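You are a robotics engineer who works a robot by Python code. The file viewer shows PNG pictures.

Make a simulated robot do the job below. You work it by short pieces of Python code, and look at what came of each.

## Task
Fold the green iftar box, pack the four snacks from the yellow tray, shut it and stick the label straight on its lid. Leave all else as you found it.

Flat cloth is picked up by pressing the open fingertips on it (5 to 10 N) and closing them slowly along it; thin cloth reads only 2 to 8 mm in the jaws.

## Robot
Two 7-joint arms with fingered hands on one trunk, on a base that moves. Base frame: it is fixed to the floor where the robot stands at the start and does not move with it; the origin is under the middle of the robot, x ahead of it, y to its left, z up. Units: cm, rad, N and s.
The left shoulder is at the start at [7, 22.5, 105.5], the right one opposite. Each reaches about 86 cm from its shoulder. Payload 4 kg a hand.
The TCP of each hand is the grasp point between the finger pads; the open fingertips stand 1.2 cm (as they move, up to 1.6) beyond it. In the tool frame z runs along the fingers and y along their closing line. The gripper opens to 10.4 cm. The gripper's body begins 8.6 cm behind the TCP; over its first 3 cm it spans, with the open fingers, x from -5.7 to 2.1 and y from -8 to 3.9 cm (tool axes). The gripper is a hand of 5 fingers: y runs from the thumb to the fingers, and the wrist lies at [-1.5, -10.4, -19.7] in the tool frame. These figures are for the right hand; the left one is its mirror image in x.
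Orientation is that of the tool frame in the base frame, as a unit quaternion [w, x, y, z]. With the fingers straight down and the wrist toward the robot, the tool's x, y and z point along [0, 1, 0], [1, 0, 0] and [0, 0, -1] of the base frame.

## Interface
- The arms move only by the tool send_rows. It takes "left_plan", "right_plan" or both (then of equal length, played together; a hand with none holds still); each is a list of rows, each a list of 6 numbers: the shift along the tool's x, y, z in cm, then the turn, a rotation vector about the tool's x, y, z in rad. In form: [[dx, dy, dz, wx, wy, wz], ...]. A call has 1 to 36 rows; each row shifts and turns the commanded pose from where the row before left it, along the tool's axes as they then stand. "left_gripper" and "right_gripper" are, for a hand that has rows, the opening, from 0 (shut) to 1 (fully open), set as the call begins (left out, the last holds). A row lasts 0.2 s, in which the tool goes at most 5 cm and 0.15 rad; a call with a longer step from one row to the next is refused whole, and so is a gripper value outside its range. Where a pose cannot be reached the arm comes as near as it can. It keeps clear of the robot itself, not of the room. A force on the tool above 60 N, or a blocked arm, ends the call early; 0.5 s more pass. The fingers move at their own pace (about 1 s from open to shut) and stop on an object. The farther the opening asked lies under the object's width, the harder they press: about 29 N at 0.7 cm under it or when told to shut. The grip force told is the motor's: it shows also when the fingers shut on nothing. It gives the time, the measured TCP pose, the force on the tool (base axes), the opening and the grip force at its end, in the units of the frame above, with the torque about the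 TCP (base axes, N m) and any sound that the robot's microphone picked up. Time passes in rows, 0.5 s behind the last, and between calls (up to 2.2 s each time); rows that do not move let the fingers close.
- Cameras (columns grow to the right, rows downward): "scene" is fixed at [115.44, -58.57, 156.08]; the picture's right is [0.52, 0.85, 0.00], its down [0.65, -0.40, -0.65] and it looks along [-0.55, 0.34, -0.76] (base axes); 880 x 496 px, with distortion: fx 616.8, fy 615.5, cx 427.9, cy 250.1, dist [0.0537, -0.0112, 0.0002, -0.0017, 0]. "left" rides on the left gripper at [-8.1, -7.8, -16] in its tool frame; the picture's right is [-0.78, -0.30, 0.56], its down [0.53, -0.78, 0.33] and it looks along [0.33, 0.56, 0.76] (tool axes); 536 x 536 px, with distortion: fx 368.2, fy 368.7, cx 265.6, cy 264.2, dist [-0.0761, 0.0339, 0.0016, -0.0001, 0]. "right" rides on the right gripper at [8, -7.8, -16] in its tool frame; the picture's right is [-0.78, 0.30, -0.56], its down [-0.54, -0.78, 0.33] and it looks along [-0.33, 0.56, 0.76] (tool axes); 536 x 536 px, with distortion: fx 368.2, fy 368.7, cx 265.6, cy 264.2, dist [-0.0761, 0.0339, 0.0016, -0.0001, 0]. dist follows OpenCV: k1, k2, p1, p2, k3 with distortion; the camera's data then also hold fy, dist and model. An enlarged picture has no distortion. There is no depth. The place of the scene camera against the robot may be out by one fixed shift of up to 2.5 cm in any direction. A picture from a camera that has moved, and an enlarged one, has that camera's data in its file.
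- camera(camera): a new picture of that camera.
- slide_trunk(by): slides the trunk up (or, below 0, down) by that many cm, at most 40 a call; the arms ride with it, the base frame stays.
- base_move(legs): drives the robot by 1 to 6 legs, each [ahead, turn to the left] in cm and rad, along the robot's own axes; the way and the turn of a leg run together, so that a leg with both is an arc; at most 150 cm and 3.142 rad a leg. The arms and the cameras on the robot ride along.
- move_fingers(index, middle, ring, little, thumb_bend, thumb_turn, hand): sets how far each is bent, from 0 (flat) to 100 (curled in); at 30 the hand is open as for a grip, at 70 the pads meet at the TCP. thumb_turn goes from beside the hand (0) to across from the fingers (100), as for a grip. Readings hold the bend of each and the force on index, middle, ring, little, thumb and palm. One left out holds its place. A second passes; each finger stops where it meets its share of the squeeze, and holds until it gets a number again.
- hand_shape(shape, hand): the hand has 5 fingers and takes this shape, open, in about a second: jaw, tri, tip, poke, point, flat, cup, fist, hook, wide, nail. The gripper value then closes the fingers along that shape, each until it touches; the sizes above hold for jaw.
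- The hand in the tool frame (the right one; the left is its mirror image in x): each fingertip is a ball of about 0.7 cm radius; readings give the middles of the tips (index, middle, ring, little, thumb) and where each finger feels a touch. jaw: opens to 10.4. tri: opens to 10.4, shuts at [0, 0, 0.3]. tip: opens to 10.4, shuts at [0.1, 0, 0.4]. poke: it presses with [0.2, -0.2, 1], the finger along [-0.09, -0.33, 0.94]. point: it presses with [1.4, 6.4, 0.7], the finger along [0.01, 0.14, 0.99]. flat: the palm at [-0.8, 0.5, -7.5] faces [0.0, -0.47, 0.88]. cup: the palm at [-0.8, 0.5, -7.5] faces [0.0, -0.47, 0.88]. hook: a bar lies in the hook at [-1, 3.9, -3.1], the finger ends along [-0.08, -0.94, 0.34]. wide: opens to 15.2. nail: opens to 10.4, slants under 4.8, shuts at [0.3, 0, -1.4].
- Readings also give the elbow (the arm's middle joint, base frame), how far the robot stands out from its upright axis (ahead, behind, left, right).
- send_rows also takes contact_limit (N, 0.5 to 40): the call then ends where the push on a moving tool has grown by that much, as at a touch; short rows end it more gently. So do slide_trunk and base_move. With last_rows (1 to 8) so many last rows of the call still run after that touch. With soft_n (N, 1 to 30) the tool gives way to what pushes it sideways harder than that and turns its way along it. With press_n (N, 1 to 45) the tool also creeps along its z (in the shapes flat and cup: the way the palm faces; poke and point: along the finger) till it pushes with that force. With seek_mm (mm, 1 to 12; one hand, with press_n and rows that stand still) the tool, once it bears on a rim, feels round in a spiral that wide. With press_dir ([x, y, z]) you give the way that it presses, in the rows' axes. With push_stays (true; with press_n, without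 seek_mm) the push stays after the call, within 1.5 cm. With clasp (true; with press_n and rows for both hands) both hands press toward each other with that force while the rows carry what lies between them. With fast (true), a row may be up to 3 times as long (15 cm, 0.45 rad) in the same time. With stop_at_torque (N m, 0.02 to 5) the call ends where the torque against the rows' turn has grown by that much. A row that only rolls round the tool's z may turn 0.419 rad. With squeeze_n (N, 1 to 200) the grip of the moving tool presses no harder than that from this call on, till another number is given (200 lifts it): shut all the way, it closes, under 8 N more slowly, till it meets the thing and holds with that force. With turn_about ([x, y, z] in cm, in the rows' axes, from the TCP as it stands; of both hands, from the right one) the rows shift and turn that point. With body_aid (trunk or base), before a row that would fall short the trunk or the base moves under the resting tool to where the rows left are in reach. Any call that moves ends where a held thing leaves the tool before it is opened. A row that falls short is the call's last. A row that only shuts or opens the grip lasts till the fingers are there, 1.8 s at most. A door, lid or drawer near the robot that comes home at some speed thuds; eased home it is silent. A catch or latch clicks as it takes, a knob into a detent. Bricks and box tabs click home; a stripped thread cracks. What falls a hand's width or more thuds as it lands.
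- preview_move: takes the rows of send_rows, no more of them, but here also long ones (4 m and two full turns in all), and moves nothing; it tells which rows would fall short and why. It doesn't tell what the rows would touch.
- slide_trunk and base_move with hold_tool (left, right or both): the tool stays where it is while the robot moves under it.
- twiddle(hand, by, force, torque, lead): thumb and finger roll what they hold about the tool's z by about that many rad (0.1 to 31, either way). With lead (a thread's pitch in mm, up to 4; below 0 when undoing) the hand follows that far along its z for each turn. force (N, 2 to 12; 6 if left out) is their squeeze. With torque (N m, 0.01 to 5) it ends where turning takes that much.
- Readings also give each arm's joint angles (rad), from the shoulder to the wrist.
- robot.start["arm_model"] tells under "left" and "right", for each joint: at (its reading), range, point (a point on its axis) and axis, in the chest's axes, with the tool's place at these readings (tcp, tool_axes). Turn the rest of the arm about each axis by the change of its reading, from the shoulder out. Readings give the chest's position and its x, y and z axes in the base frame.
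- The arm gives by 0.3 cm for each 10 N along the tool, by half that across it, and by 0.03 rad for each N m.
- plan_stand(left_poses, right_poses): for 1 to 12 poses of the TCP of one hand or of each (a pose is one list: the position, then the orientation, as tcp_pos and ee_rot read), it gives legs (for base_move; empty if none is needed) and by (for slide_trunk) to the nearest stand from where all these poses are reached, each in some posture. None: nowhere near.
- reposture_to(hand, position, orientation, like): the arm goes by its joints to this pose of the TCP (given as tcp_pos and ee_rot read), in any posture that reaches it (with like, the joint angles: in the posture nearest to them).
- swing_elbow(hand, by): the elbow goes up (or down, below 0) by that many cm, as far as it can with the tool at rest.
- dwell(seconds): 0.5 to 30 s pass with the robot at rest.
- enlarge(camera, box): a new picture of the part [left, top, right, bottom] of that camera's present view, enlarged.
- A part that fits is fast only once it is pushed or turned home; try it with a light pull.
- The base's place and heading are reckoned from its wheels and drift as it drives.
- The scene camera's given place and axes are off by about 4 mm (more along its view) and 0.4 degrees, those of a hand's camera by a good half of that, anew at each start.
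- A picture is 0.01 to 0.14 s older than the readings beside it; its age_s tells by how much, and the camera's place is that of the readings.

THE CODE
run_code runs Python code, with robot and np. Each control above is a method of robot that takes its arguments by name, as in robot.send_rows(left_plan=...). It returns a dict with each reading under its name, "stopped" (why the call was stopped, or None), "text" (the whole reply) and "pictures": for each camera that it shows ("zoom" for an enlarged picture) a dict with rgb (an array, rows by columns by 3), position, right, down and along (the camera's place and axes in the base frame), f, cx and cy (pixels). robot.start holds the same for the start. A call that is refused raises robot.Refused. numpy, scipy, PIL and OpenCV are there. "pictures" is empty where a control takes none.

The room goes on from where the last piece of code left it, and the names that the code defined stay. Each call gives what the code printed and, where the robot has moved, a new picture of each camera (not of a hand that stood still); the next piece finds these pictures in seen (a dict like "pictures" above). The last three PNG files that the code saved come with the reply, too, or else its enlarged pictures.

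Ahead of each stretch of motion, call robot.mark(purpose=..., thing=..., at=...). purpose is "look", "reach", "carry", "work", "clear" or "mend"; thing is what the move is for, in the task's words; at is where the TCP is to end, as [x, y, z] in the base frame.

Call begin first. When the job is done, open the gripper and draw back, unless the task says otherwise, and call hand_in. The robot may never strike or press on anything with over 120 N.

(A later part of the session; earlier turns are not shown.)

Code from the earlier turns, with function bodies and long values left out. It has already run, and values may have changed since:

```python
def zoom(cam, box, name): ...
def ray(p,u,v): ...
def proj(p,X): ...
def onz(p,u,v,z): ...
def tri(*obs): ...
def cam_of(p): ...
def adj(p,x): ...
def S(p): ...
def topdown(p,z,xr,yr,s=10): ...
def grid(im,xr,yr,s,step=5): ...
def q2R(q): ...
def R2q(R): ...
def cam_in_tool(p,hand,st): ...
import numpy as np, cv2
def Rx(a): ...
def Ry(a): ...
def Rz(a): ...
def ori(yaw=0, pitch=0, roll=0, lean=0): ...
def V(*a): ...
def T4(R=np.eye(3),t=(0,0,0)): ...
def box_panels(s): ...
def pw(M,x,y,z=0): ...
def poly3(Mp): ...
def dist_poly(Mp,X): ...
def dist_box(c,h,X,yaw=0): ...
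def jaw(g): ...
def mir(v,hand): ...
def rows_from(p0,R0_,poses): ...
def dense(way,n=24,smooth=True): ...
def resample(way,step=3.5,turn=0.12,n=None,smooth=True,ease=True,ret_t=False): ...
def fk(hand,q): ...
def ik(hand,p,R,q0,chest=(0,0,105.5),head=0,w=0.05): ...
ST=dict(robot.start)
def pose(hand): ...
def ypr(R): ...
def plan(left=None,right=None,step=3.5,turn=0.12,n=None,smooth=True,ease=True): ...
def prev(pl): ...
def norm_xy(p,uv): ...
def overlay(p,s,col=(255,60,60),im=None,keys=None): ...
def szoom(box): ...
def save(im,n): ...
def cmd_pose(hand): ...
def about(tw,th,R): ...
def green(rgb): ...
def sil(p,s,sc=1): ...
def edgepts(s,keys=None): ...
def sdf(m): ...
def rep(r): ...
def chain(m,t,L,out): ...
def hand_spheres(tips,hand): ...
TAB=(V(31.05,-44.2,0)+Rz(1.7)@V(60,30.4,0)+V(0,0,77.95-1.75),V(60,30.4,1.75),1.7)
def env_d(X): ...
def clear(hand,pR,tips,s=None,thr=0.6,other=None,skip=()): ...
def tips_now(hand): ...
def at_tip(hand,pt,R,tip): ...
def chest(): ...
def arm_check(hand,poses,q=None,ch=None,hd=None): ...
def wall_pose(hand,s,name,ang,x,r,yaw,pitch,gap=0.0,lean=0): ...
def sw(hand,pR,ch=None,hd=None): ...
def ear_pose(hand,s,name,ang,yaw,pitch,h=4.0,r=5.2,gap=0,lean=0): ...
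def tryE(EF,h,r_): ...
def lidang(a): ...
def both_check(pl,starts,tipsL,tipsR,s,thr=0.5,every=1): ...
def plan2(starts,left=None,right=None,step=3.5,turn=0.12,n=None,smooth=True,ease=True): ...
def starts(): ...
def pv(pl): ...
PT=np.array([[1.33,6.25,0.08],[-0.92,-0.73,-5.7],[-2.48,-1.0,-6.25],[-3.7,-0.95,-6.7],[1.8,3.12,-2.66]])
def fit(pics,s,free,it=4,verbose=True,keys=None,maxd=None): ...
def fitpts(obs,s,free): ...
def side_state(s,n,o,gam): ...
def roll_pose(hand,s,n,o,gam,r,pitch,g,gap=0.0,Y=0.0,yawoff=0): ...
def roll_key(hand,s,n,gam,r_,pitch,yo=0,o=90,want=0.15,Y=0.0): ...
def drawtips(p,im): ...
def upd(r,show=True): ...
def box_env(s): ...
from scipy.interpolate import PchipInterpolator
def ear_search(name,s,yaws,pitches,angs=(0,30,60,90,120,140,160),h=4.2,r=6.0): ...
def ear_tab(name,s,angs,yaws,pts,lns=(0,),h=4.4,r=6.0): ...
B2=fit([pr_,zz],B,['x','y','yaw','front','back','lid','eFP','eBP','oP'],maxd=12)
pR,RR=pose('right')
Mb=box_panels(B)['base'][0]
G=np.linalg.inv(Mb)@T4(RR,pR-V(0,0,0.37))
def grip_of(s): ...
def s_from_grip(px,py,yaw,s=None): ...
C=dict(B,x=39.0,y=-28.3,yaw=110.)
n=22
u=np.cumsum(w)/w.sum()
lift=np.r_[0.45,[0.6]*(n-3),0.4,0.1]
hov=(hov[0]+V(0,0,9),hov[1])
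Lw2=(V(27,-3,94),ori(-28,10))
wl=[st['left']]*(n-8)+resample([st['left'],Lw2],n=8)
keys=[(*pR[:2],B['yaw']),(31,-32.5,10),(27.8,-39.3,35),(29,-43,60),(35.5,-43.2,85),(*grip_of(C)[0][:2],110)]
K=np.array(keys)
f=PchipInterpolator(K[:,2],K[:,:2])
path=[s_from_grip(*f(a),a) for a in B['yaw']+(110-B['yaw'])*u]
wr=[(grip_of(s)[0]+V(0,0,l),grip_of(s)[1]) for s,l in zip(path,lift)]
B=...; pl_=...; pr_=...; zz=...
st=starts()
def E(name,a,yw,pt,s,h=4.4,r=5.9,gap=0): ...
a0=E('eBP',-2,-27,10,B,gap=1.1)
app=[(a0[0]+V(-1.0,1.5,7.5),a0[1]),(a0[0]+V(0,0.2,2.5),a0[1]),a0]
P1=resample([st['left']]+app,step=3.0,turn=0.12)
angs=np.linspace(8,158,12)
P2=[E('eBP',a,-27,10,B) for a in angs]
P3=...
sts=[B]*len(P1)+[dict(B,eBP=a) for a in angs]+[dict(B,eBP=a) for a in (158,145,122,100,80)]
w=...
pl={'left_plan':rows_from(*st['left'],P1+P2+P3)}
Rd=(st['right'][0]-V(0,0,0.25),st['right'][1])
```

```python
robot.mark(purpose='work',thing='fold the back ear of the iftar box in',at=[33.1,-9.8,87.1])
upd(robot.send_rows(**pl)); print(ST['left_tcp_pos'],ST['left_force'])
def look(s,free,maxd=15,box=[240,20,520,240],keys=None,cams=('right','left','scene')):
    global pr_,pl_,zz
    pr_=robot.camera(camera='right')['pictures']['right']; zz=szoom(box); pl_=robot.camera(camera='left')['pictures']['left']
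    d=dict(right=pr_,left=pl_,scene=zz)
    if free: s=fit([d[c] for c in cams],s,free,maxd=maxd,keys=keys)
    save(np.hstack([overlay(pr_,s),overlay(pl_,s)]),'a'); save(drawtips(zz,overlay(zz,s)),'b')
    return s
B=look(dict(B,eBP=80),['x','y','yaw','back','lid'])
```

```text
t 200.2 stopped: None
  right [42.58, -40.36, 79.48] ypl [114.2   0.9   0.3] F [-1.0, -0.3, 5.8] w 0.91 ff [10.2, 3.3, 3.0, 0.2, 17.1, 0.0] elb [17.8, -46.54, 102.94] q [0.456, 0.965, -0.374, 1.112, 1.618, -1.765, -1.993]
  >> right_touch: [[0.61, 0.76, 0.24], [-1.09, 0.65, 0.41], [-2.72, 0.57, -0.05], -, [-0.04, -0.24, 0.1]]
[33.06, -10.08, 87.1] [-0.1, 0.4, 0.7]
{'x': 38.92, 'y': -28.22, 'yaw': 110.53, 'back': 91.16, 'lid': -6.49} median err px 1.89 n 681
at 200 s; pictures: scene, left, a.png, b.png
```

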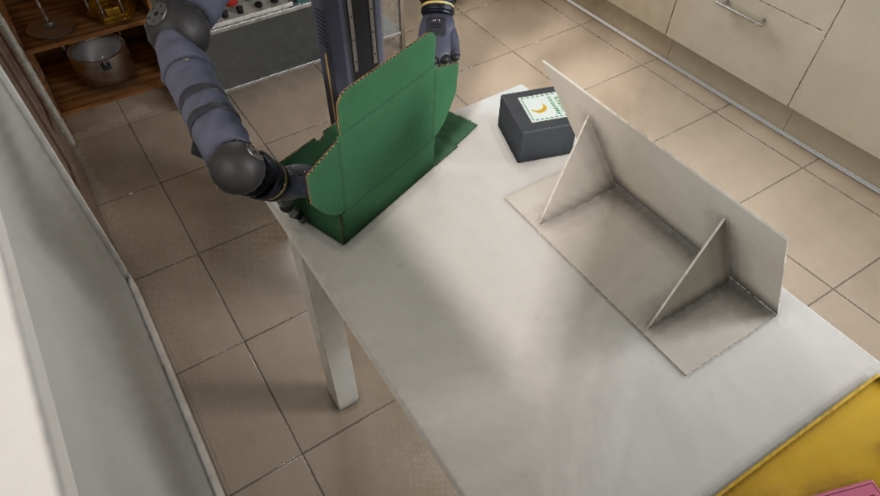

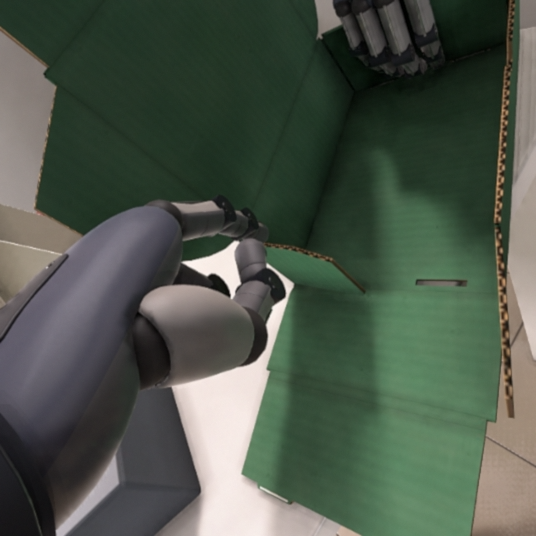

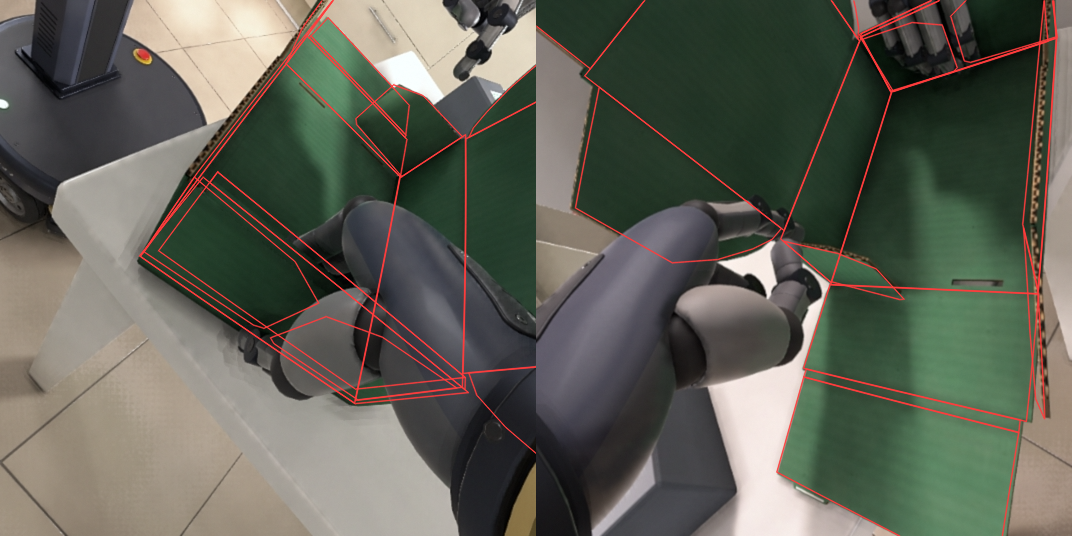

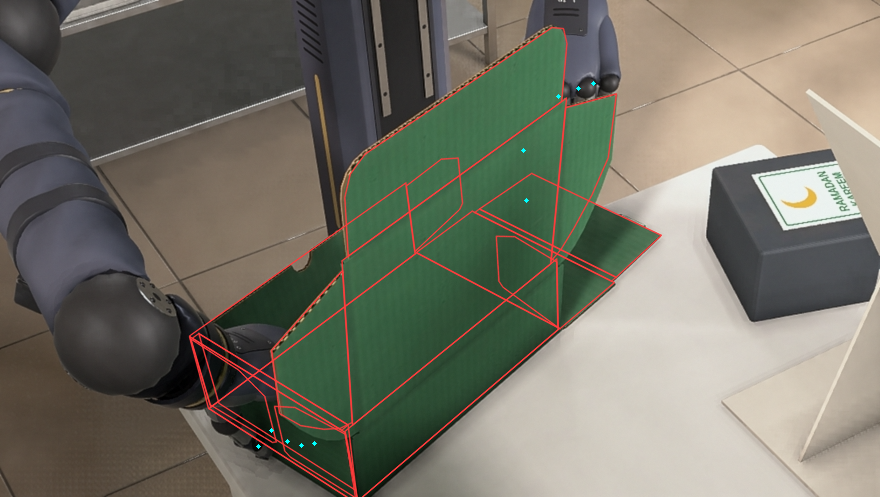

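```python
B=fit([pl_,pr_],B,['x','y','yaw','front','back','lid','eFP','eBP'],maxd=12)
save(np.hstack([overlay(pr_,B),overlay(pl_,B)]),'a')
st=starts()
a0=E('eFP',B['eFP'],-42,6,B,gap=1.0)
app=[(a0[0]+V(3.0,-0.5,6.2),a0[1]),(a0[0]+V(0,0,3.5),a0[1]),a0]
P1=resample([st['left']]+app,step=3.0,turn=0.12)
angs=np.linspace(4,160,12); yw=lambda a:np.interp(a,[0,90,135,160],[-42,-52,-58,-70])
P2=[E('eFP',a,yw(a),6,B) for a in angs]
P3=[E('eFP',160,-70,6,B),E('eFP',147,-66,6,B,h=5.2),E('eFP',124,-60,7,B,h=6.6),E('eFP',100,-56,9,B,h=8.0),E('eFP',78,-52,12,B,h=9.0)]
sts=[B]*len(P1)+[dict(B,eFP=a) for a in angs]+[dict(B,eFP=a) for a in (160,147,124,100,80)]
for i,(w,s) in enumerate(zip(P1+P2+P3,sts)):
    c=clear('left',w,PT,s,1.3,('right',pose('right'),np.array(ST['right_fingertips'])))
    print(i,round(s['eFP']),w[0].round(1),sw('left',w),dict(list(c.items())[:4]))
pl={'left_plan':rows_from(*st['left'],P1+P2+P3)}
Rd=(st['right'][0]-V(0,0,0.2),st['right'][1]); pl['right_plan']=rows_from(*st['right'],[Rd]*len(pl['left_plan']))
print(len(pl['left_plan'])); pv(pl)
```

```text
{'x': 38.91, 'y': -28.23, 'yaw': 110.82, 'front': 86.82, 'back': 91.35, 'lid': -7.67, 'eFP': -1.63, 'eBP': 82.25} median err px 0.81 n 396
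0 -2 [ 31.8 -10.1  87.4] 37.2 {}
1 -2 [ 29.1 -10.3  87.7] 35.6 {}
2 -2 [ 26.5 -10.4  87.9] 34.2 {}
3 -2 [ 23.8 -10.5  88. ] 32.8 {}
4 -2 [ 21.2 -10.5  87.8] 31.7 {}
5 -2 [ 19.4 -10.1  85.8] 31.4 {}
6 -2 [ 19.4 -10.1  83.2] 32.8 {'index/eFP': 0.9, 'index_tip/eFP': 1.0}
7 -2 [ 19.4 -10.1  81.9] 33.5 {'index/eFP': 0.8, 'index_tip/eFP': 1.0}
8 4 [20.8 -9.4 81.9] 33.6 {'index/eFP': -0.1, 'index_tip/eFP': 0.0}
9 18 [22.4 -8.8 82. ] 34.0 {'index/eFP': -0.1, 'index_tip/eFP': 0.0}
10 32 [24.  -8.6 82.1] 34.7 {'index/eFP': -0.1, 'index_tip/eFP': 0.0}
11 47 [25.6 -8.8 82.2] 35.7 {'index/eFP': -0.1, 'index_tip/eFP': 0.0}
12 61 [27.1 -9.3 82.2] 37.0 {'index/eFP': -0.0, 'index_tip/eFP': 0.0}
13 75 [ 28.4 -10.2  82.3] 38.4 {'index/eFP': -0.0, 'index_tip/eFP': 0.0}
14 89 [ 29.4 -11.3  82.3] 39.8 {'index/eFP': -0.0, 'index_tip/eFP': 0.0}
15 103 [ 30.2 -12.5  82.3] 41.1 {'index/eFP': 0.0, 'index_tip/eFP': 0.0}
16 117 [ 30.6 -13.9  82.3] 42.3 {'index/eFP': 0.0, 'index_tip/eFP': 0.0}
17 132 [ 30.6 -15.3  82.2] 43.4 {'index/eFP': 0.0, 'index_tip/eFP': 0.0}
18 146 [ 30.7 -16.5  82.2] 44.6 {'index/eFP': 0.0, 'index_tip/eFP': 0.0}
19 160 [ 30.7 -17.6  82.1] 46.0 {'index/eFP': 0.0, 'index_tip/eFP': 0.0, 'thumb_tip/eFP': 0.9, 'thumb/eFP': 1.1}
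20 160 [ 30.7 -17.6  82.1] 46.0 {'index/eFP': 0.0, 'index_tip/eFP': 0.0, 'thumb_tip/eFP': 0.9, 'thumb/eFP': 1.1}
21 147 [ 31.  -16.5  83. ] 44.8 {'index_tip/eFP': 0.0, 'index/eFP': 0.1}
22 124 [ 30.9 -14.5  84.4] 42.2 {'index_tip/eFP': 0.1, 'index/eFP': 0.5}
23 100 [ 30.1 -12.2  85.6] 39.1 {'index_tip/eFP': 1.0}
24 80 [ 28.6 -10.5  86.2] 35.9 {}
25
preview: left hand would fall short: row 6, 7 (row 6: the arm would meet the robot's body; short by 0.9 cm and 0.0 rad; another posture of the arm reaches the last pose; with body_aid the robot looks for a place from which the rows are in reach)
at 200 s; pictures: scene, a.png
```

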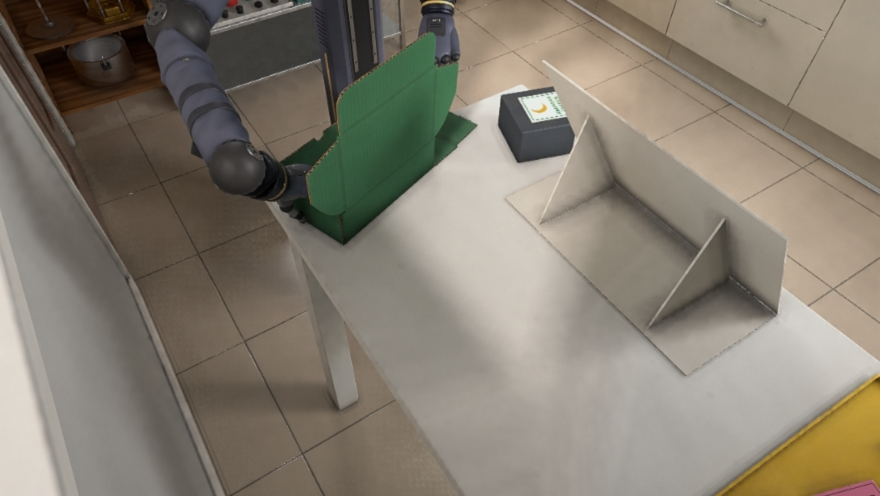

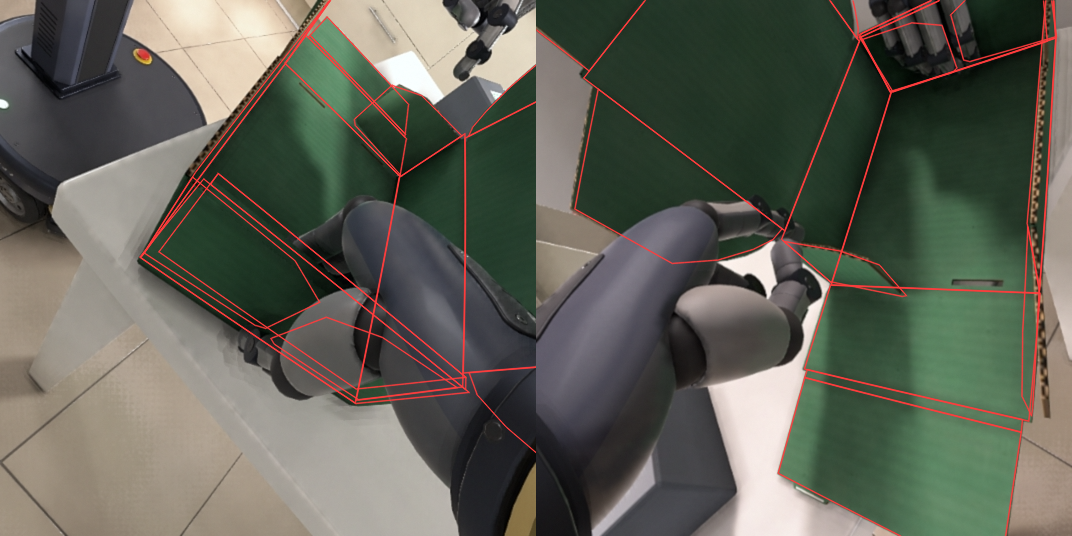

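```python
B['eFP']=-7
a0=E('eFP',B['eFP'],-72,6,B,gap=0.9)
app=[(a0[0]+V(3.0,-0.5,6.2),ori(-66,6)),(a0[0]+V(0,0,3.5),a0[1]),a0]
P1=resample([st['left']]+app,step=3.0,turn=0.13)
angs=np.linspace(3,160,12); yw=lambda a:np.interp(a,[0,90,135,160],[-72,-62,-60,-70])
P2=[E('eFP',a,yw(a),6,B) for a in angs]
P3=[E('eFP',160,-70,6,B),E('eFP',147,-66,6,B,h=5.2),E('eFP',124,-62,7,B,h=6.6),E('eFP',100,-62,9,B,h=8.0),E('eFP',78,-64,12,B,h=9.0)]
sts=[B]*len(P1)+[dict(B,eFP=a) for a in angs]+[dict(B,eFP=a) for a in (160,147,124,100,80)]
for i,(w,s) in enumerate(zip(P1+P2+P3,sts)):
    c=clear('left',w,PT,s,1.3,('right',pose('right'),np.array(ST['right_fingertips'])))
    print(i,round(s['eFP']),w[0].round(1),sw('left',w),dict(list(c.items())[:4]))
pl={'left_plan':rows_from(*st['left'],P1+P2+P3)}
pl['right_plan']=rows_from(*st['right'],[Rd]*len(pl['left_plan']))
if pv(pl):
    robot.mark(purpose='work',thing='fold the front ear of the iftar box in',at=[float(v) for v in P3[-1][0]])
    upd(robot.send_rows(**pl)); print(ST['left_tcp_pos'],ST['left_force'])
    B=look(dict(B,eFP=80),['x','y','yaw','front','back','lid','eFP','eBP'],cams=('right','left'))
```

```text
0 -7 [ 32.  -10.   87.4] 37.3 {}
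1 -7 [ 30.1 -10.   87.7] 36.1 {}
2 -7 [28.3 -9.9 87.9] 35.2 {}
3 -7 [26.8 -9.8 88. ] 34.7 {}
4 -7 [25.6 -9.8 88. ] 34.5 {}
5 -7 [23.9 -9.6 87.7] 34.0 {}
6 -7 [22.2 -9.2 85.8] 33.8 {}
7 -7 [22.1 -9.2 83.2] 35.1 {'index/eFP': 0.8, 'index_tip/eFP': 0.9}
8 -7 [22.1 -9.2 81.8] 35.8 {'index/eFP': 0.6, 'index_tip/eFP': 0.9}
9 3 [23.7 -8.3 81.9] 36.3 {'index/eFP': -0.2, 'index_tip/eFP': 0.0}
10 17 [25.  -7.8 82. ] 36.7 {'index/eFP': -0.2, 'index_tip/eFP': 0.0}
11 32 [26.3 -7.7 82.1] 37.3 {'index/eFP': -0.1, 'index_tip/eFP': 0.0}
12 46 [27.5 -8.  82.2] 38.1 {'index/eFP': -0.1, 'index_tip/eFP': 0.0}
13 60 [28.7 -8.6 82.2] 39.1 {'index/eFP': -0.1, 'index_tip/eFP': 0.0}
14 74 [29.7 -9.6 82.3] 40.1 {'index/eFP': -0.0, 'index_tip/eFP': 0.0}
15 89 [ 30.5 -10.8  82.3] 41.0 {'index/eFP': -0.0, 'index_tip/eFP': 0.0}
16 103 [ 31.  -12.2  82.3] 42.1 {'index/eFP': 0.0, 'index_tip/eFP': 0.0}
17 117 [ 31.1 -13.7  82.3] 43.0 {'index/eFP': 0.0, 'index_tip/eFP': 0.0}
18 131 [ 30.9 -15.2  82.2] 43.7 {'index/eFP': 0.0, 'index_tip/eFP': 0.0}
19 146 [ 30.9 -16.5  82.2] 44.8 {'index/eFP': 0.0, 'index_tip/eFP': 0.0}
20 160 [ 30.7 -17.6  82.1] 46.0 {'index/eFP': 0.0, 'index_tip/eFP': 0.0, 'thumb_tip/eFP': 0.9, 'thumb/eFP': 1.1}
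21 160 [ 30.7 -17.6  82.1] 46.0 {'index/eFP': 0.0, 'index_tip/eFP': 0.0, 'thumb_tip/eFP': 0.9, 'thumb/eFP': 1.1}
22 147 [ 31.  -16.5  83. ] 44.8 {'index_tip/eFP': 0.0, 'index/eFP': 0.1}
23 124 [ 31.1 -14.4  84.4] 42.5 {'index_tip/eFP': 0.1, 'index/eFP': 0.5}
24 100 [ 30.8 -12.   85.6] 40.0 {'index_tip/eFP': 1.0}
25 80 [ 29.8 -10.   86.2] 37.8 {}
preview: every row is in reach
t 206.0 stopped: None
  right [42.69, -40.33, 79.51] ypl [114.1   0.7   0.4] F [0.4, 1.2, 7.9] w 0.98 ff [11.8, 3.2, 1.8, 0.1, 15.8, 0.0] elb [17.91, -47.08, 103.28] q [0.461, 0.963, -0.377, 1.108, 1.613, -1.763, -1.991]
  >> right_touch: [[0.62, 0.83, 0.29], [-1.0, 0.54, 0.28], [-2.74, 0.42, -0.21], -, [-0.04, -0.26, 0.14]]
[29.83, -10.15, 86.41] [0.5, -0.2, -0.8]
{'x': 40.05, 'y': -28.13, 'yaw': 106.15, 'front': 87.01, 'back': 87.86, 'lid': -1.49, 'eFP': 89.2, 'eBP': 84.6} median err px 0.72 n 434
at 206 s; pictures: scene, left, a.png, b.png
```

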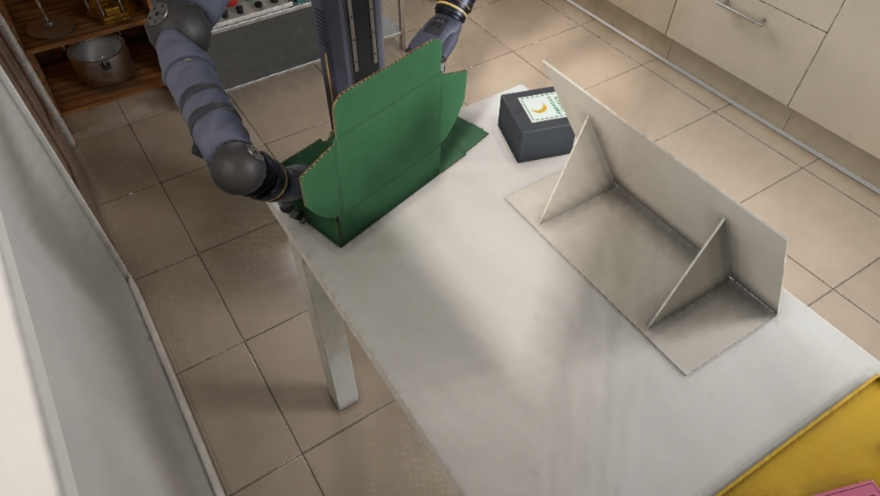

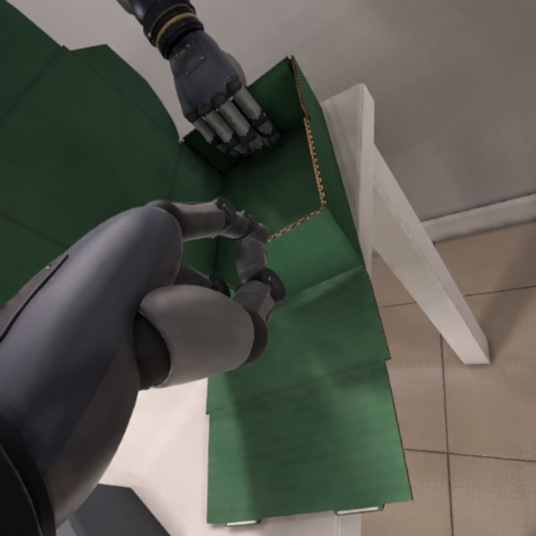

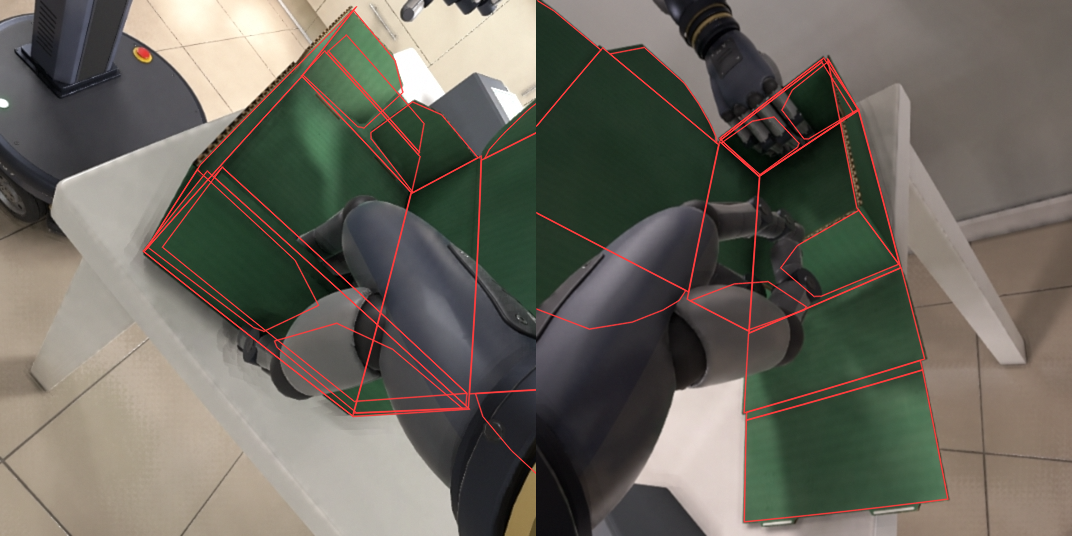

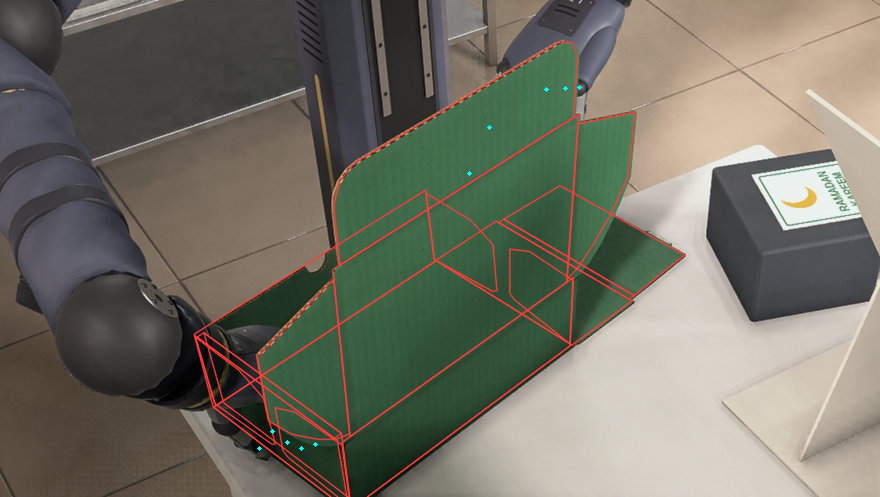

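```python
def liftpose(s,o,r,pitch,Y,yo,gap=0):
    w,t,tp=roll_pose('left',s,'P',o,0,r,pitch,1.0,gap=gap,Y=-Y,yawoff=yo); return w,t,tp
for dy,dx in((0,0),(4,0),(4,-1)):
    g=grip_of(B); p0=pose('right')[0]
    c=V(B['x'],B['y'],0)-V(p0[0],p0[1],0); c=Rz(dy)@c+V(p0[0]+dx,p0[1],0); s=dict(B,x=c[0],y=c[1],yaw=B['yaw']+dy)
    for yo in (10,20,30):
        for Y in (4,5,6):
            w,t,tp=liftpose(s,0,5.0,45,Y,yo,gap=0.6)
            c=clear('left',w,tp,t,2.5); 
            N,X,rr=hand_spheres(tp,'left'); X=X@w[1].T+w[0]; db=(np.linalg.norm(X[:,:2]-chest()[0][:2],axis=1)-rr).min()
            print(dy,dx,yo,Y,w[0].round(1),'body',round(db,1),'sw',sw('left',w),{k:v for k,v in list(c.items())[:5]})
```

```text
0 0 10 4 [26.2 -1.4 69. ] body 19.1 sw 49.3 {'little/table': -1.7, 'ring/table': -1.1, 'little_tip/table': -0.6, 'palm/table': 0.1, 'middle/table': 0.1}
0 0 10 5 [25.2 -1.7 69. ] body 18.1 sw 48.9 {'little/table': -1.0, 'little_tip/table': -0.6, 'ring/table': -0.3, 'ring_tip/table': 0.6, 'middle/iP': 0.7}
0 0 10 6 [24.3 -2.  69. ] body 17.2 sw 48.6 {'little_tip/table': -0.2, 'little/table': 0.0, 'ring/table': 0.6, 'middle/iP': 0.7, 'ring_tip/table': 1.0}
0 0 20 4 [25.6 -2.  69. ] body 15.3 sw 48.0 {'little/table': -1.1, 'ring/table': -0.9, 'little_tip/table': -0.6, 'middle/table': 0.2, 'ring_tip/table': 0.5}
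0 0 20 5 [24.7 -2.3 69. ] body 14.3 sw 47.7 {'little_tip/table': -0.6, 'little/table': -0.3, 'ring/table': -0.0, 'ring_tip/table': 0.6, 'middle/iP': 0.6}
0 0 20 6 [23.7 -2.6 69. ] body 13.3 sw 47.4 {'little_tip/table': 0.3, 'middle/iP': 0.6, 'little/table': 0.7, 'ring/table': 0.9, 'ring_tip/table': 1.2}
0 0 30 4 [25.2 -2.7 68.9] body 12.1 sw 47.5 {'ring/table': -0.7, 'little/table': -0.6, 'little_tip/table': -0.5, 'middle/table': 0.3, 'ring_tip/table': 0.6}
0 0 30 5 [24.2 -3.  68.9] body 11.1 sw 47.2 {'little_tip/table': -0.0, 'ring/table': 0.3, 'little/table': 0.4, 'middle/iP': 0.7, 'ring_tip/table': 0.8}
0 0 30 6 [23.3 -3.2 68.9] body 10.1 sw 47.1 {'middle/iP': 0.7, 'little_tip/table': 0.9, 'ring/table': 1.2, 'little/table': 1.3, 'ring_tip/table': 1.4}
4 0 10 4 [23.5 -2.7 69. ] body 14.9 sw 47.9 {'little_tip/table': 0.5, 'middle/iP': 0.7, 'little/table': 0.8, 'ring/table': 1.3, 'ring/iP': 1.3}
4 0 10 5 [22.6 -3.  69. ] body 13.9 sw 47.6 {'middle/iP': 0.7, 'ring/iP': 1.3, 'little_tip/table': 1.5, 'little/table': 1.7, 'index/iP': 2.0}
4 0 10 6 [21.6 -3.4 69. ] body 12.9 sw 47.4 {'middle/iP': 0.7, 'ring/iP': 1.3, 'index/iP': 2.2, 'little_tip/table': 2.4, 'little/iP': 2.4}
4 0 20 4 [23.  -3.3 69. ] body 11.2 sw 47.1 {'middle/iP': 0.6, 'little_tip/table': 1.1, 'little/table': 1.4, 'ring/iP': 1.4, 'ring/table': 1.6}
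4 0 20 5 [22.1 -3.6 69. ] body 10.2 sw 46.9 {'middle/iP': 0.6, 'ring/iP': 1.4, 'little_tip/table': 2.0, 'index/iP': 2.0, 'little/table': 2.4}
4 0 20 6 [21.1 -4.  69. ] body 9.3 sw 46.7 {'middle/iP': 0.6, 'ring/iP': 1.4, 'index/iP': 2.3}
4 0 30 4 [22.6 -4.  68.9] body 8.6 sw 47.1 {'middle/iP': 0.7, 'ring/iP': 1.5, 'little_tip/table': 1.7, 'index/iP': 1.8, 'ring_tip/table': 1.9}
4 0 30 5 [21.7 -4.3 68.9] body 7.6 sw 46.9 {'middle/iP': 0.7, 'ring/iP': 1.5, 'index/iP': 2.1}
4 0 30 6 [20.7 -4.7 68.9] body 6.7 sw 46.9 {'middle/iP': 0.7, 'ring/iP': 1.5}
4 -1 10 4 [22.5 -2.7 69. ] body 14.0 sw 47.6 {'middle/iP': 0.7, 'ring/iP': 1.3, 'little_tip/table': 1.5, 'little/table': 1.8, 'index/iP': 2.0}
4 -1 10 5 [21.6 -3.  69. ] body 13.1 sw 47.3 {'middle/iP': 0.7, 'ring/iP': 1.3, 'index/iP': 2.0, 'little/iP': 2.4, 'little_tip/table': 2.5}
4 -1 10 6 [20.6 -3.4 69. ] body 12.1 sw 47.0 {'middle/iP': 0.7, 'ring/iP': 1.3, 'index/iP': 2.2, 'little/iP': 2.4}
4 -1 20 4 [22.  -3.3 69. ] body 10.3 sw 46.8 {'middle/iP': 0.6, 'ring/iP': 1.4, 'index/iP': 1.8, 'little_tip/table': 2.1, 'little/table': 2.4}
4 -1 20 5 [21.1 -3.6 69. ] body 9.3 sw 46.6 {'middle/iP': 0.6, 'ring/iP': 1.4, 'index/iP': 2.0}
4 -1 20 6 [20.1 -4.  69. ] body 8.4 sw 46.5 {'middle/iP': 0.6, 'ring/iP': 1.4, 'index/iP': 2.3}
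4 -1 30 4 [21.6 -4.  68.9] body 7.6 sw 46.8 {'middle/iP': 0.7, 'ring/iP': 1.5, 'index/iP': 1.8}
4 -1 30 5 [20.7 -4.3 68.9] body 6.7 sw 46.8 {'middle/iP': 0.7, 'ring/iP': 1.5, 'index/iP': 2.1}
4 -1 30 6 [19.7 -4.7 68.9] body 5.7 sw 46.7 {'middle/iP': 0.7, 'ring/iP': 1.5}
at 206 s; pictures: none, as the robot has not moved
```

```python
p0=pose('right')[0]
def turned(s,dy,dx=0):
    c=V(s['x'],s['y'],0)-V(p0[0],p0[1],0); c=Rz(dy)@c+V(p0[0]+dx,p0[1],0); return dict(s,x=c[0],y=c[1],yaw=s['yaw']+dy)
C=turned(B,4.5)
def lift_path(s,yo0=8):
    w0,t0,tp=liftpose(s,0,5.6,42,5.0,yo0,gap=0.5)
    f=Rz(s['yaw']+180)@V(1,0,0)
    hov=(w0[0]-f*3.4+V(0,0,4.0),w0[1]); low=(w0[0]-f*2.4+V(0,0,0.4),w0[1])
    L=[]
    for o in (6,14,24,35,46,57,68,78,86):
        w,t,tp=liftpose(s,o,np.interp(o,[0,40,86],[5.6,5.0,5.2]),np.interp(o,[0,50,86],[42,40,30]),np.interp(o,[0,24,78],[5,5,0]),np.interp(o,[0,24,78],[yo0,yo0,0]))
        L.append((w,t))
    return hov,low,w0,L
hov,low,w0,L=lift_path(C)
st=starts()
way=[st['left'],(V(25.5,-1.5,85),ori(-62,24)),(V(22.8,1.0,79),ori(-62,38)),hov]
P1=resample(way,step=3.0,turn=0.12); P2=resample([hov,low,w0],step=2.0)
for i,(w,s) in enumerate([(w,C) for w in P1+P2]+L):
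    c=clear('left',w,jaw(1),s,1.8)
    print(i,round(s.get('oP',0)),w[0].round(1),sw('left',w),dict(list(c.items())[:5]))
print(clear('left',st['left'],jaw(1),B,2.5))
pv({'left_plan':rows_from(*st['left'],P1+P2+[w for w,t in L])})
```

```text
0 0 [29.2 -8.8 86.3] 36.5 {}
1 0 [28.1 -6.2 86.1] 34.3 {}
2 0 [26.8 -3.7 85.7] 32.4 {}
3 0 [25.4 -1.4 84.9] 31.3 {}
4 0 [24.2  0.1 82.9] 32.4 {}
5 0 [23.3  0.9 80.3] 34.9 {}
6 0 [22.3  1.  77.6] 37.6 {}
7 0 [21.3  0.9 75. ] 40.2 {'index_tip/iP': 0.9, 'middle_tip/iP': 1.0, 'ring_tip/iP': 1.5, 'index/iP': 1.5, 'middle/iP': 1.5}
8 0 [20.9  0.8 73.6] 41.5 {'index_tip/iP': 1.1, 'middle_tip/iP': 1.2, 'middle/iP': 1.3, 'index/iP': 1.4, 'ring_tip/iP': 1.5}
9 0 [20.9  0.8 72.8] 42.3 {'middle/iP': 1.3, 'index_tip/iP': 1.5, 'middle_tip/iP': 1.6, 'index/iP': 1.6, 'ring_tip/iP': 1.7}
10 0 [21.   0.5 71.3] 43.8 {'middle/iP': 1.6}
11 0 [21.3 -0.2 70. ] 45.1 {}
12 0 [21.8 -1.6 69.6] 45.8 {'middle/iP': 0.9, 'ring/iP': 1.6}
13 0 [22.1 -2.4 69.6] 46.0 {'middle/iP': 0.3, 'ring/iP': 1.1, 'index/iP': 1.5}
14 6 [22.  -2.1 72.1] 43.6 {'middle/iP': 0.1, 'ring/iP': 0.7, 'index/iP': 1.1, 'little/iP': 1.7}
15 14 [22.  -2.2 74.6] 41.2 {'middle/iP': 0.1, 'ring/iP': 0.6, 'index/iP': 1.0, 'little/iP': 1.6, 'little_tip/iP': 1.6}
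16 24 [22.2 -2.6 77.4] 38.7 {'middle/iP': 0.1, 'ring/iP': 0.7, 'index/iP': 1.0, 'little_tip/iP': 1.6, 'little/iP': 1.8}
17 35 [23.6 -3.3 80.3] 37.1 {'middle/iP': 0.1, 'ring/iP': 0.5, 'index/iP': 0.9, 'index_tip/iP': 1.4, 'ring_tip/iP': 1.4}
18 46 [25.3 -4.4 82.8] 36.3 {'middle/iP': 0.1, 'ring/iP': 0.4, 'index/iP': 0.8, 'index_tip/iP': 1.0, 'middle_tip/iP': 1.1}
19 57 [27.  -5.7 85. ] 35.8 {'middle/iP': 0.1, 'ring/iP': 0.4, 'index_tip/iP': 0.8, 'middle_tip/iP': 0.8, 'ring_tip/iP': 0.8}
20 68 [28.8 -7.2 86.9] 36.1 {'middle/iP': 0.1, 'ring/iP': 0.4, 'index_tip/iP': 0.6, 'middle_tip/iP': 0.6, 'ring_tip/iP': 0.6}
21 78 [30.5 -8.8 88.1] 37.3 {'middle/iP': 0.1, 'ring/iP': 0.4, 'middle_tip/iP': 0.4, 'ring_tip/iP': 0.4, 'index_tip/iP': 0.5}
22 86 [ 31.2 -10.6  88.8] 38.0 {'middle/iP': 0.1, 'middle_tip/iP': 0.2, 'index_tip/iP': 0.3, 'ring_tip/iP': 0.3, 'ring/iP': 0.4}
{'index_tip/eFP': 2.4}
preview: every row is in reach
at 206 s; pictures: scene
```

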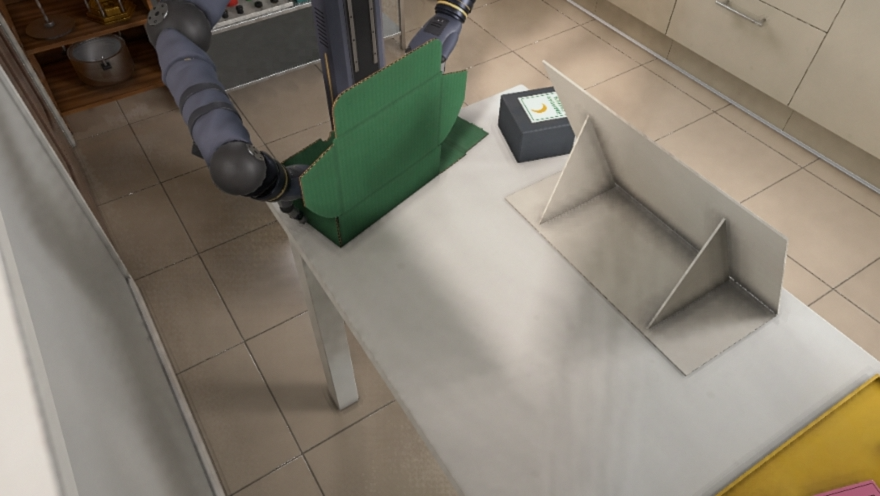

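```python
f=Rz(C['yaw']+180)@V(1,0,0)
hov=(w0[0]-f*4.4+V(0,0,5.0),w0[1])
robot.mark(purpose='reach',thing='far side wall of the iftar box',at=[float(v) for v in hov[0]])
upd(robot.hand_shape(shape='jaw',hand='left'),False)
st=starts()
way=[st['left'],(V(25.5,-1.0,85),ori(-62,24)),(V(22.3,1.6,79.5),ori(-62,38)),hov]
P1=resample(way,step=3.0,turn=0.12); n=len(P1)
pR,RR=st['right']; R2=Rz(2.8)@RR; z0=79.8
wr=[(V(*pR[:2],z0),RR)]+resample([(V(*pR[:2],z0),RR),(V(*pR[:2],z0),R2)],n=3,ease=False)+[(V(*pR[:2],z0),R2)]+[(V(*pR[:2],79.3),R2)]
wr+=[(V(*pR[:2],78.8),R2)]*(n-len(wr))
pl={'left_plan':rows_from(*st['left'],P1),'right_plan':rows_from(*st['right'],wr)}
print(n,pR)
if pv(pl):
    upd(robot.send_rows(**pl,right_gripper=0,squeeze_n=200)); print(ST['left_tcp_pos'],ST['left_force'])
    B=look(C,['x','y','yaw','front','back','lid','eFP','eBP','oP'],cams=('right','left'))
```

```text
9 [ 42.73 -40.29  79.09]
preview: every row is in reach
t 210.7 stopped: None
  right [42.74, -40.36, 79.47] ypl [116.6   0.6  -0. ] F [0.0, -0.8, 12.0] w 0.83 ff [19.2, 7.0, 1.5, 0.1, 26.6, 0.0] elb [18.43, -46.55, 103.28] q [0.48, 0.953, -0.393, 1.091, 1.595, -1.782, -2.033]
  >> right_touch: [[0.18, 0.94, 0.41], [-0.98, 0.72, 0.31], [-2.66, 0.24, -0.22], -, [-0.06, -0.27, 0.09]]
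[19.34, 1.24, 74.56] [-0.1, 0.0, 0.3]
{'x': 40.3, 'y': -28.31, 'yaw': 106.36, 'front': 87.86, 'back': 87.56, 'lid': -0.71, 'eFP': 91.19, 'eBP': 88.8, 'oP': 1.73} median err px 0.86 n 492
at 212 s; pictures: scene, right, left, a.png, b.png
```

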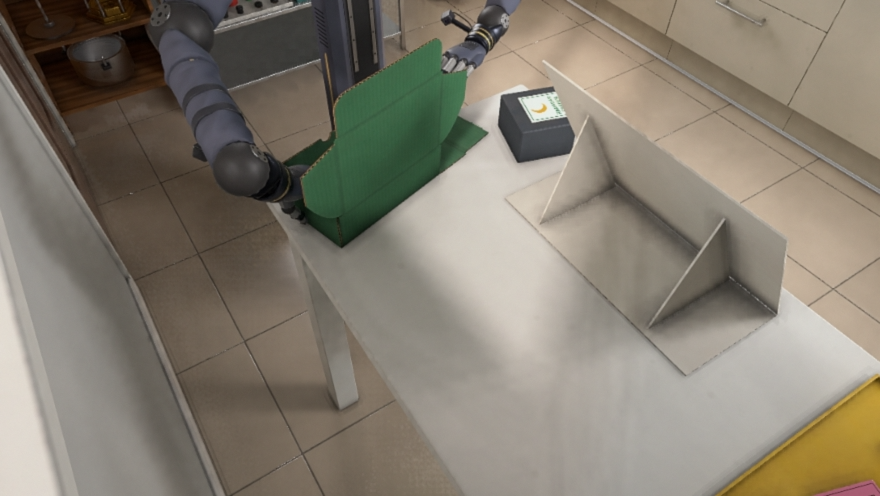

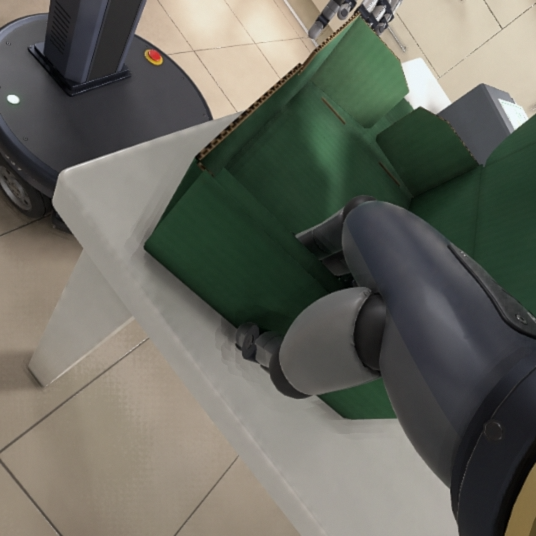

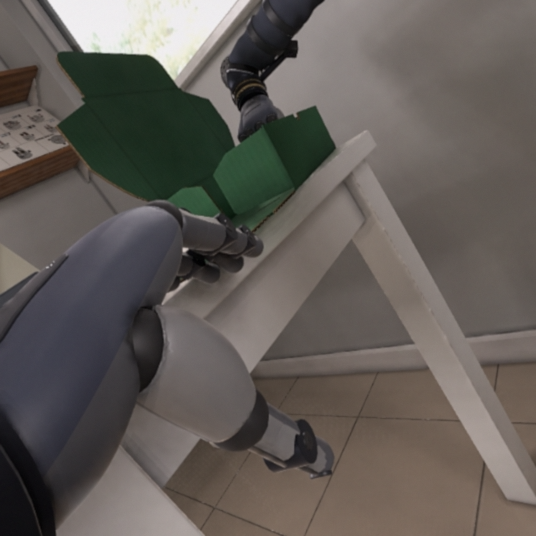

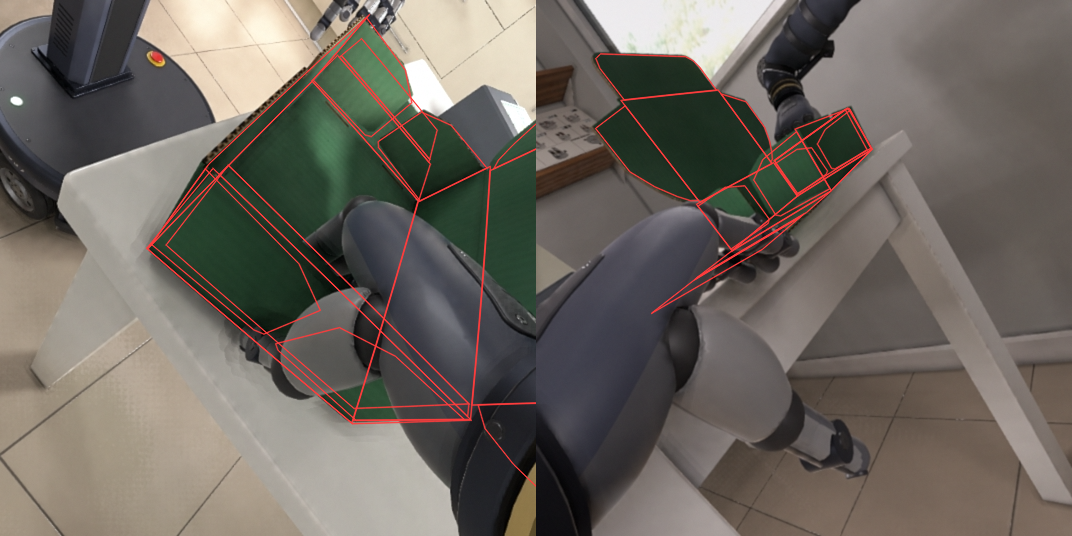

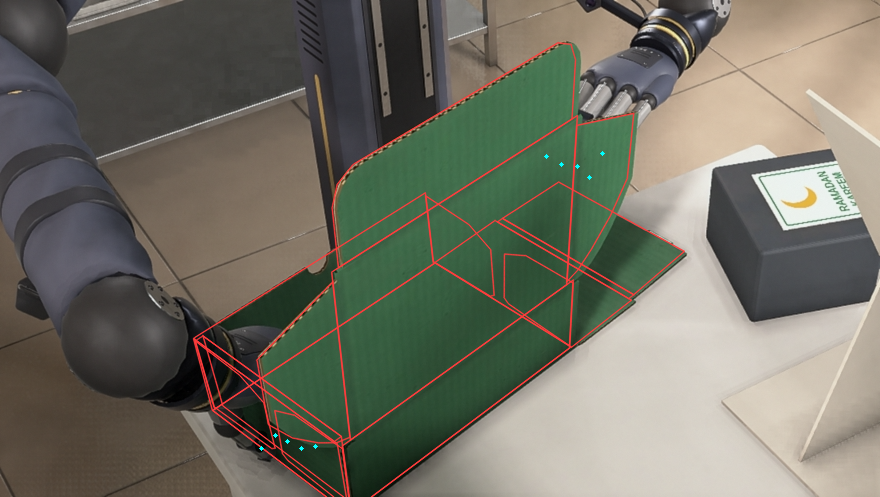

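```python
print(TAB)
def table_poly():
    c,h,a=TAB; return np.array([V(*c)+Rz(a)@V(sx*h[0],sy*h[1],h[2]) for sx,sy in((-1,-1),(-1,1),(1,1),(1,-1))])
def draw_lines(p,im,P,col=(255,255,0),closed=True):
    Pn=np.roll(P,-1,0) if closed else P[1:]
    Q=np.vstack([np.linspace(a,b,40) for a,b in zip(P,Pn)]); Q=Q[(Q-p['position'])@p['along']>6]
    for u in proj(p,Q):
        if np.abs(u).max()<2000: cv2.circle(im,tuple(np.int32(np.round(u))),1,col,-1)
    return im
T=table_poly(); print(T.round(1))
save(np.hstack([draw_lines(pr_,overlay(pr_,B),T),draw_lines(pl_,overlay(pl_,B),T)]),'a')
B['oP']=0
def lift_path(s,yo0=8,Y0=5.0):
    w0,t0,tp=liftpose(s,0,5.8,42,Y0,yo0,gap=0.5)
    f=Rz(s['yaw']+180)@V(1,0,0)
    low=(w0[0]-f*2.4+V(0,0,0.6),w0[1])
    L=[]
    for o in (6,14,24,35,46,57,68,78,86):
        w,t,tp=liftpose(s,o,np.interp(o,[0,40,86],[5.8,5.0,5.2]),np.interp(o,[0,50,86],[42,40,30]),np.interp(o,[0,20,78],[Y0,Y0,-0.3]),np.interp(o,[0,20,78],[yo0,yo0,0]))
        L.append((w,t))
    return low,w0,L
st=starts()
for Y0,yo0 in((6.3,14),(6.6,18),(6.8,14)):
    low,w0,L=lift_path(B,yo0,Y0)
    P2=resample([st['left'],low,w0],step=2.0)
    print(Y0,yo0,[min([v for k,v in clear('left',w,jaw(1),s,3).items() if 'table' in k]+[3]) for w,s in [(w,B) for w in P2]+L],[min([v for k,v in clear('left',w,jaw(1),s,3).items() if 'iP' in k]+[3]) for w,s in [(w,B) for w in P2]+L])
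    pv({'left_plan':rows_from(*st['left'],P2+[w for w,t in L])})
```

```text
(array([ 90.12, -12.03,  76.2 ]), array([60.  , 30.4 ,  1.75]), 1.7)
[[ 31.1 -44.2  78. ]
 [ 29.2  16.6  78. ]
 [149.2  20.1  78. ]
 [151.  -40.6  78. ]]
6.3 14 [3, 2.7, 1.8, 0.8, 0.3, 0.3, 0.4, 1.1, 2.9, 3, 3, 3, 3, 3, 3] [2.2, 1.8, 1.7, 1.8, 0.9, 0.4, 0.1, 0.1, 0.1, 0.1, 0.1, 0.1, 0.1, 0.1, 0.1]
preview: every row is in reach
6.6 18 [3, 2.6, 1.6, 0.9, 0.8, 0.9, 1.4, 3.0, 3, 3, 3, 3, 3, 3] [2.2, 1.7, 1.9, 1.1, 0.4, 0.1, 0.1, 0.1, 0.1, 0.1, 0.1, 0.1, 0.1, 0.1]
preview: every row is in reach
6.8 14 [3, 2.6, 1.6, 0.9, 0.8, 0.8, 1.5, 3, 3, 3, 3, 3, 3, 3] [2.2, 1.7, 1.9, 1.0, 0.4, 0.1, 0.1, 0.1, 0.1, 0.1, 0.1, 0.1, 0.1, 0.1]
preview: every row is in reach
at 217 s; pictures: scene, a.png
```

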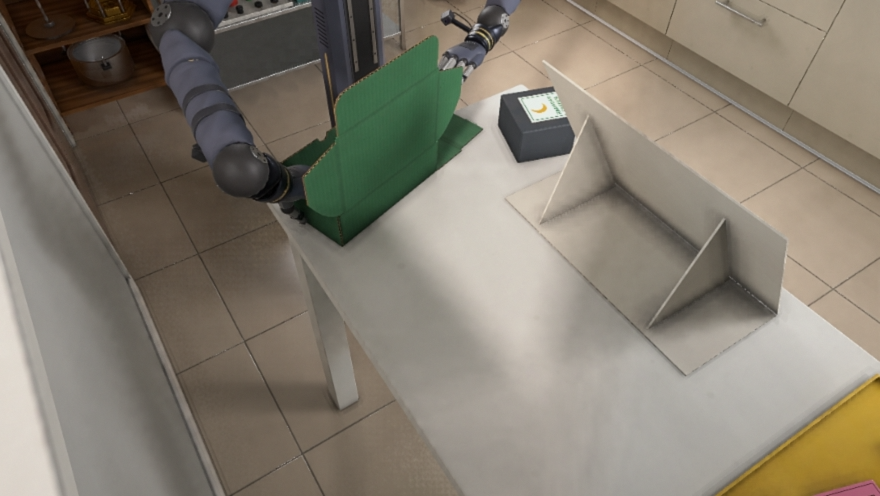

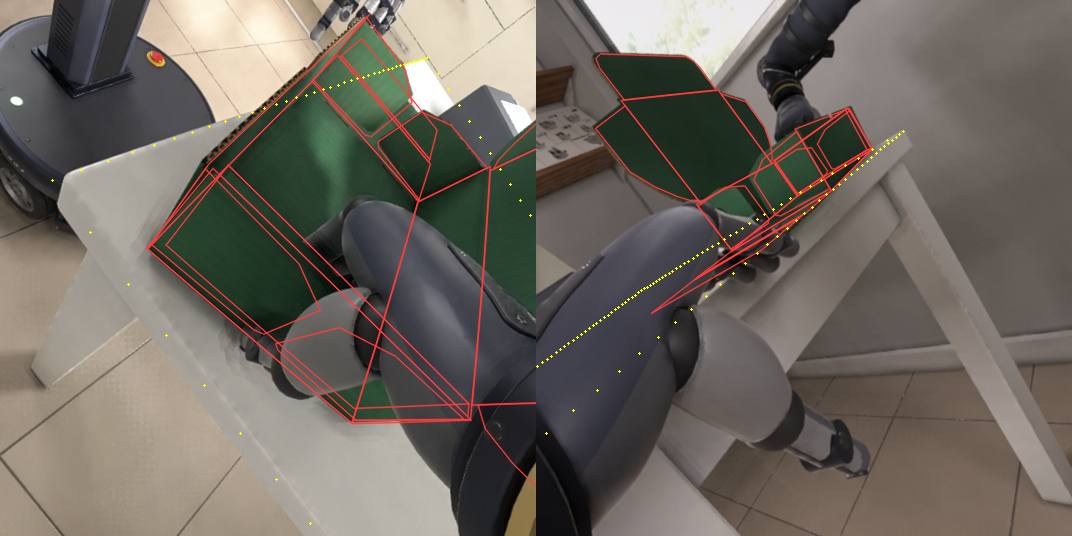

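```python
B=look(dict(B,yaw=108.5,x=39.7),['x','y','yaw','front','back','lid','eFP','eBP'],cams=('right','left'))
print(pr_.get('age_s'))
t1=robot.camera(camera='right'); print(t1['text'][:300])
B1=fit([t1['pictures']['right'],pl_],B,['x','y','yaw'],maxd=12)
```

```text
{'x': 39.48, 'y': -28.58, 'yaw': 108.72, 'front': 87.48, 'back': 86.35, 'lid': 0.36, 'eFP': 93.68, 'eBP': 89.0} median err px 1.0 n 495
0.107
taken
{'x': 39.58, 'y': -28.58, 'yaw': 108.62} median err px 0.93 n 482
at 221 s; pictures: a.png, b.png
```

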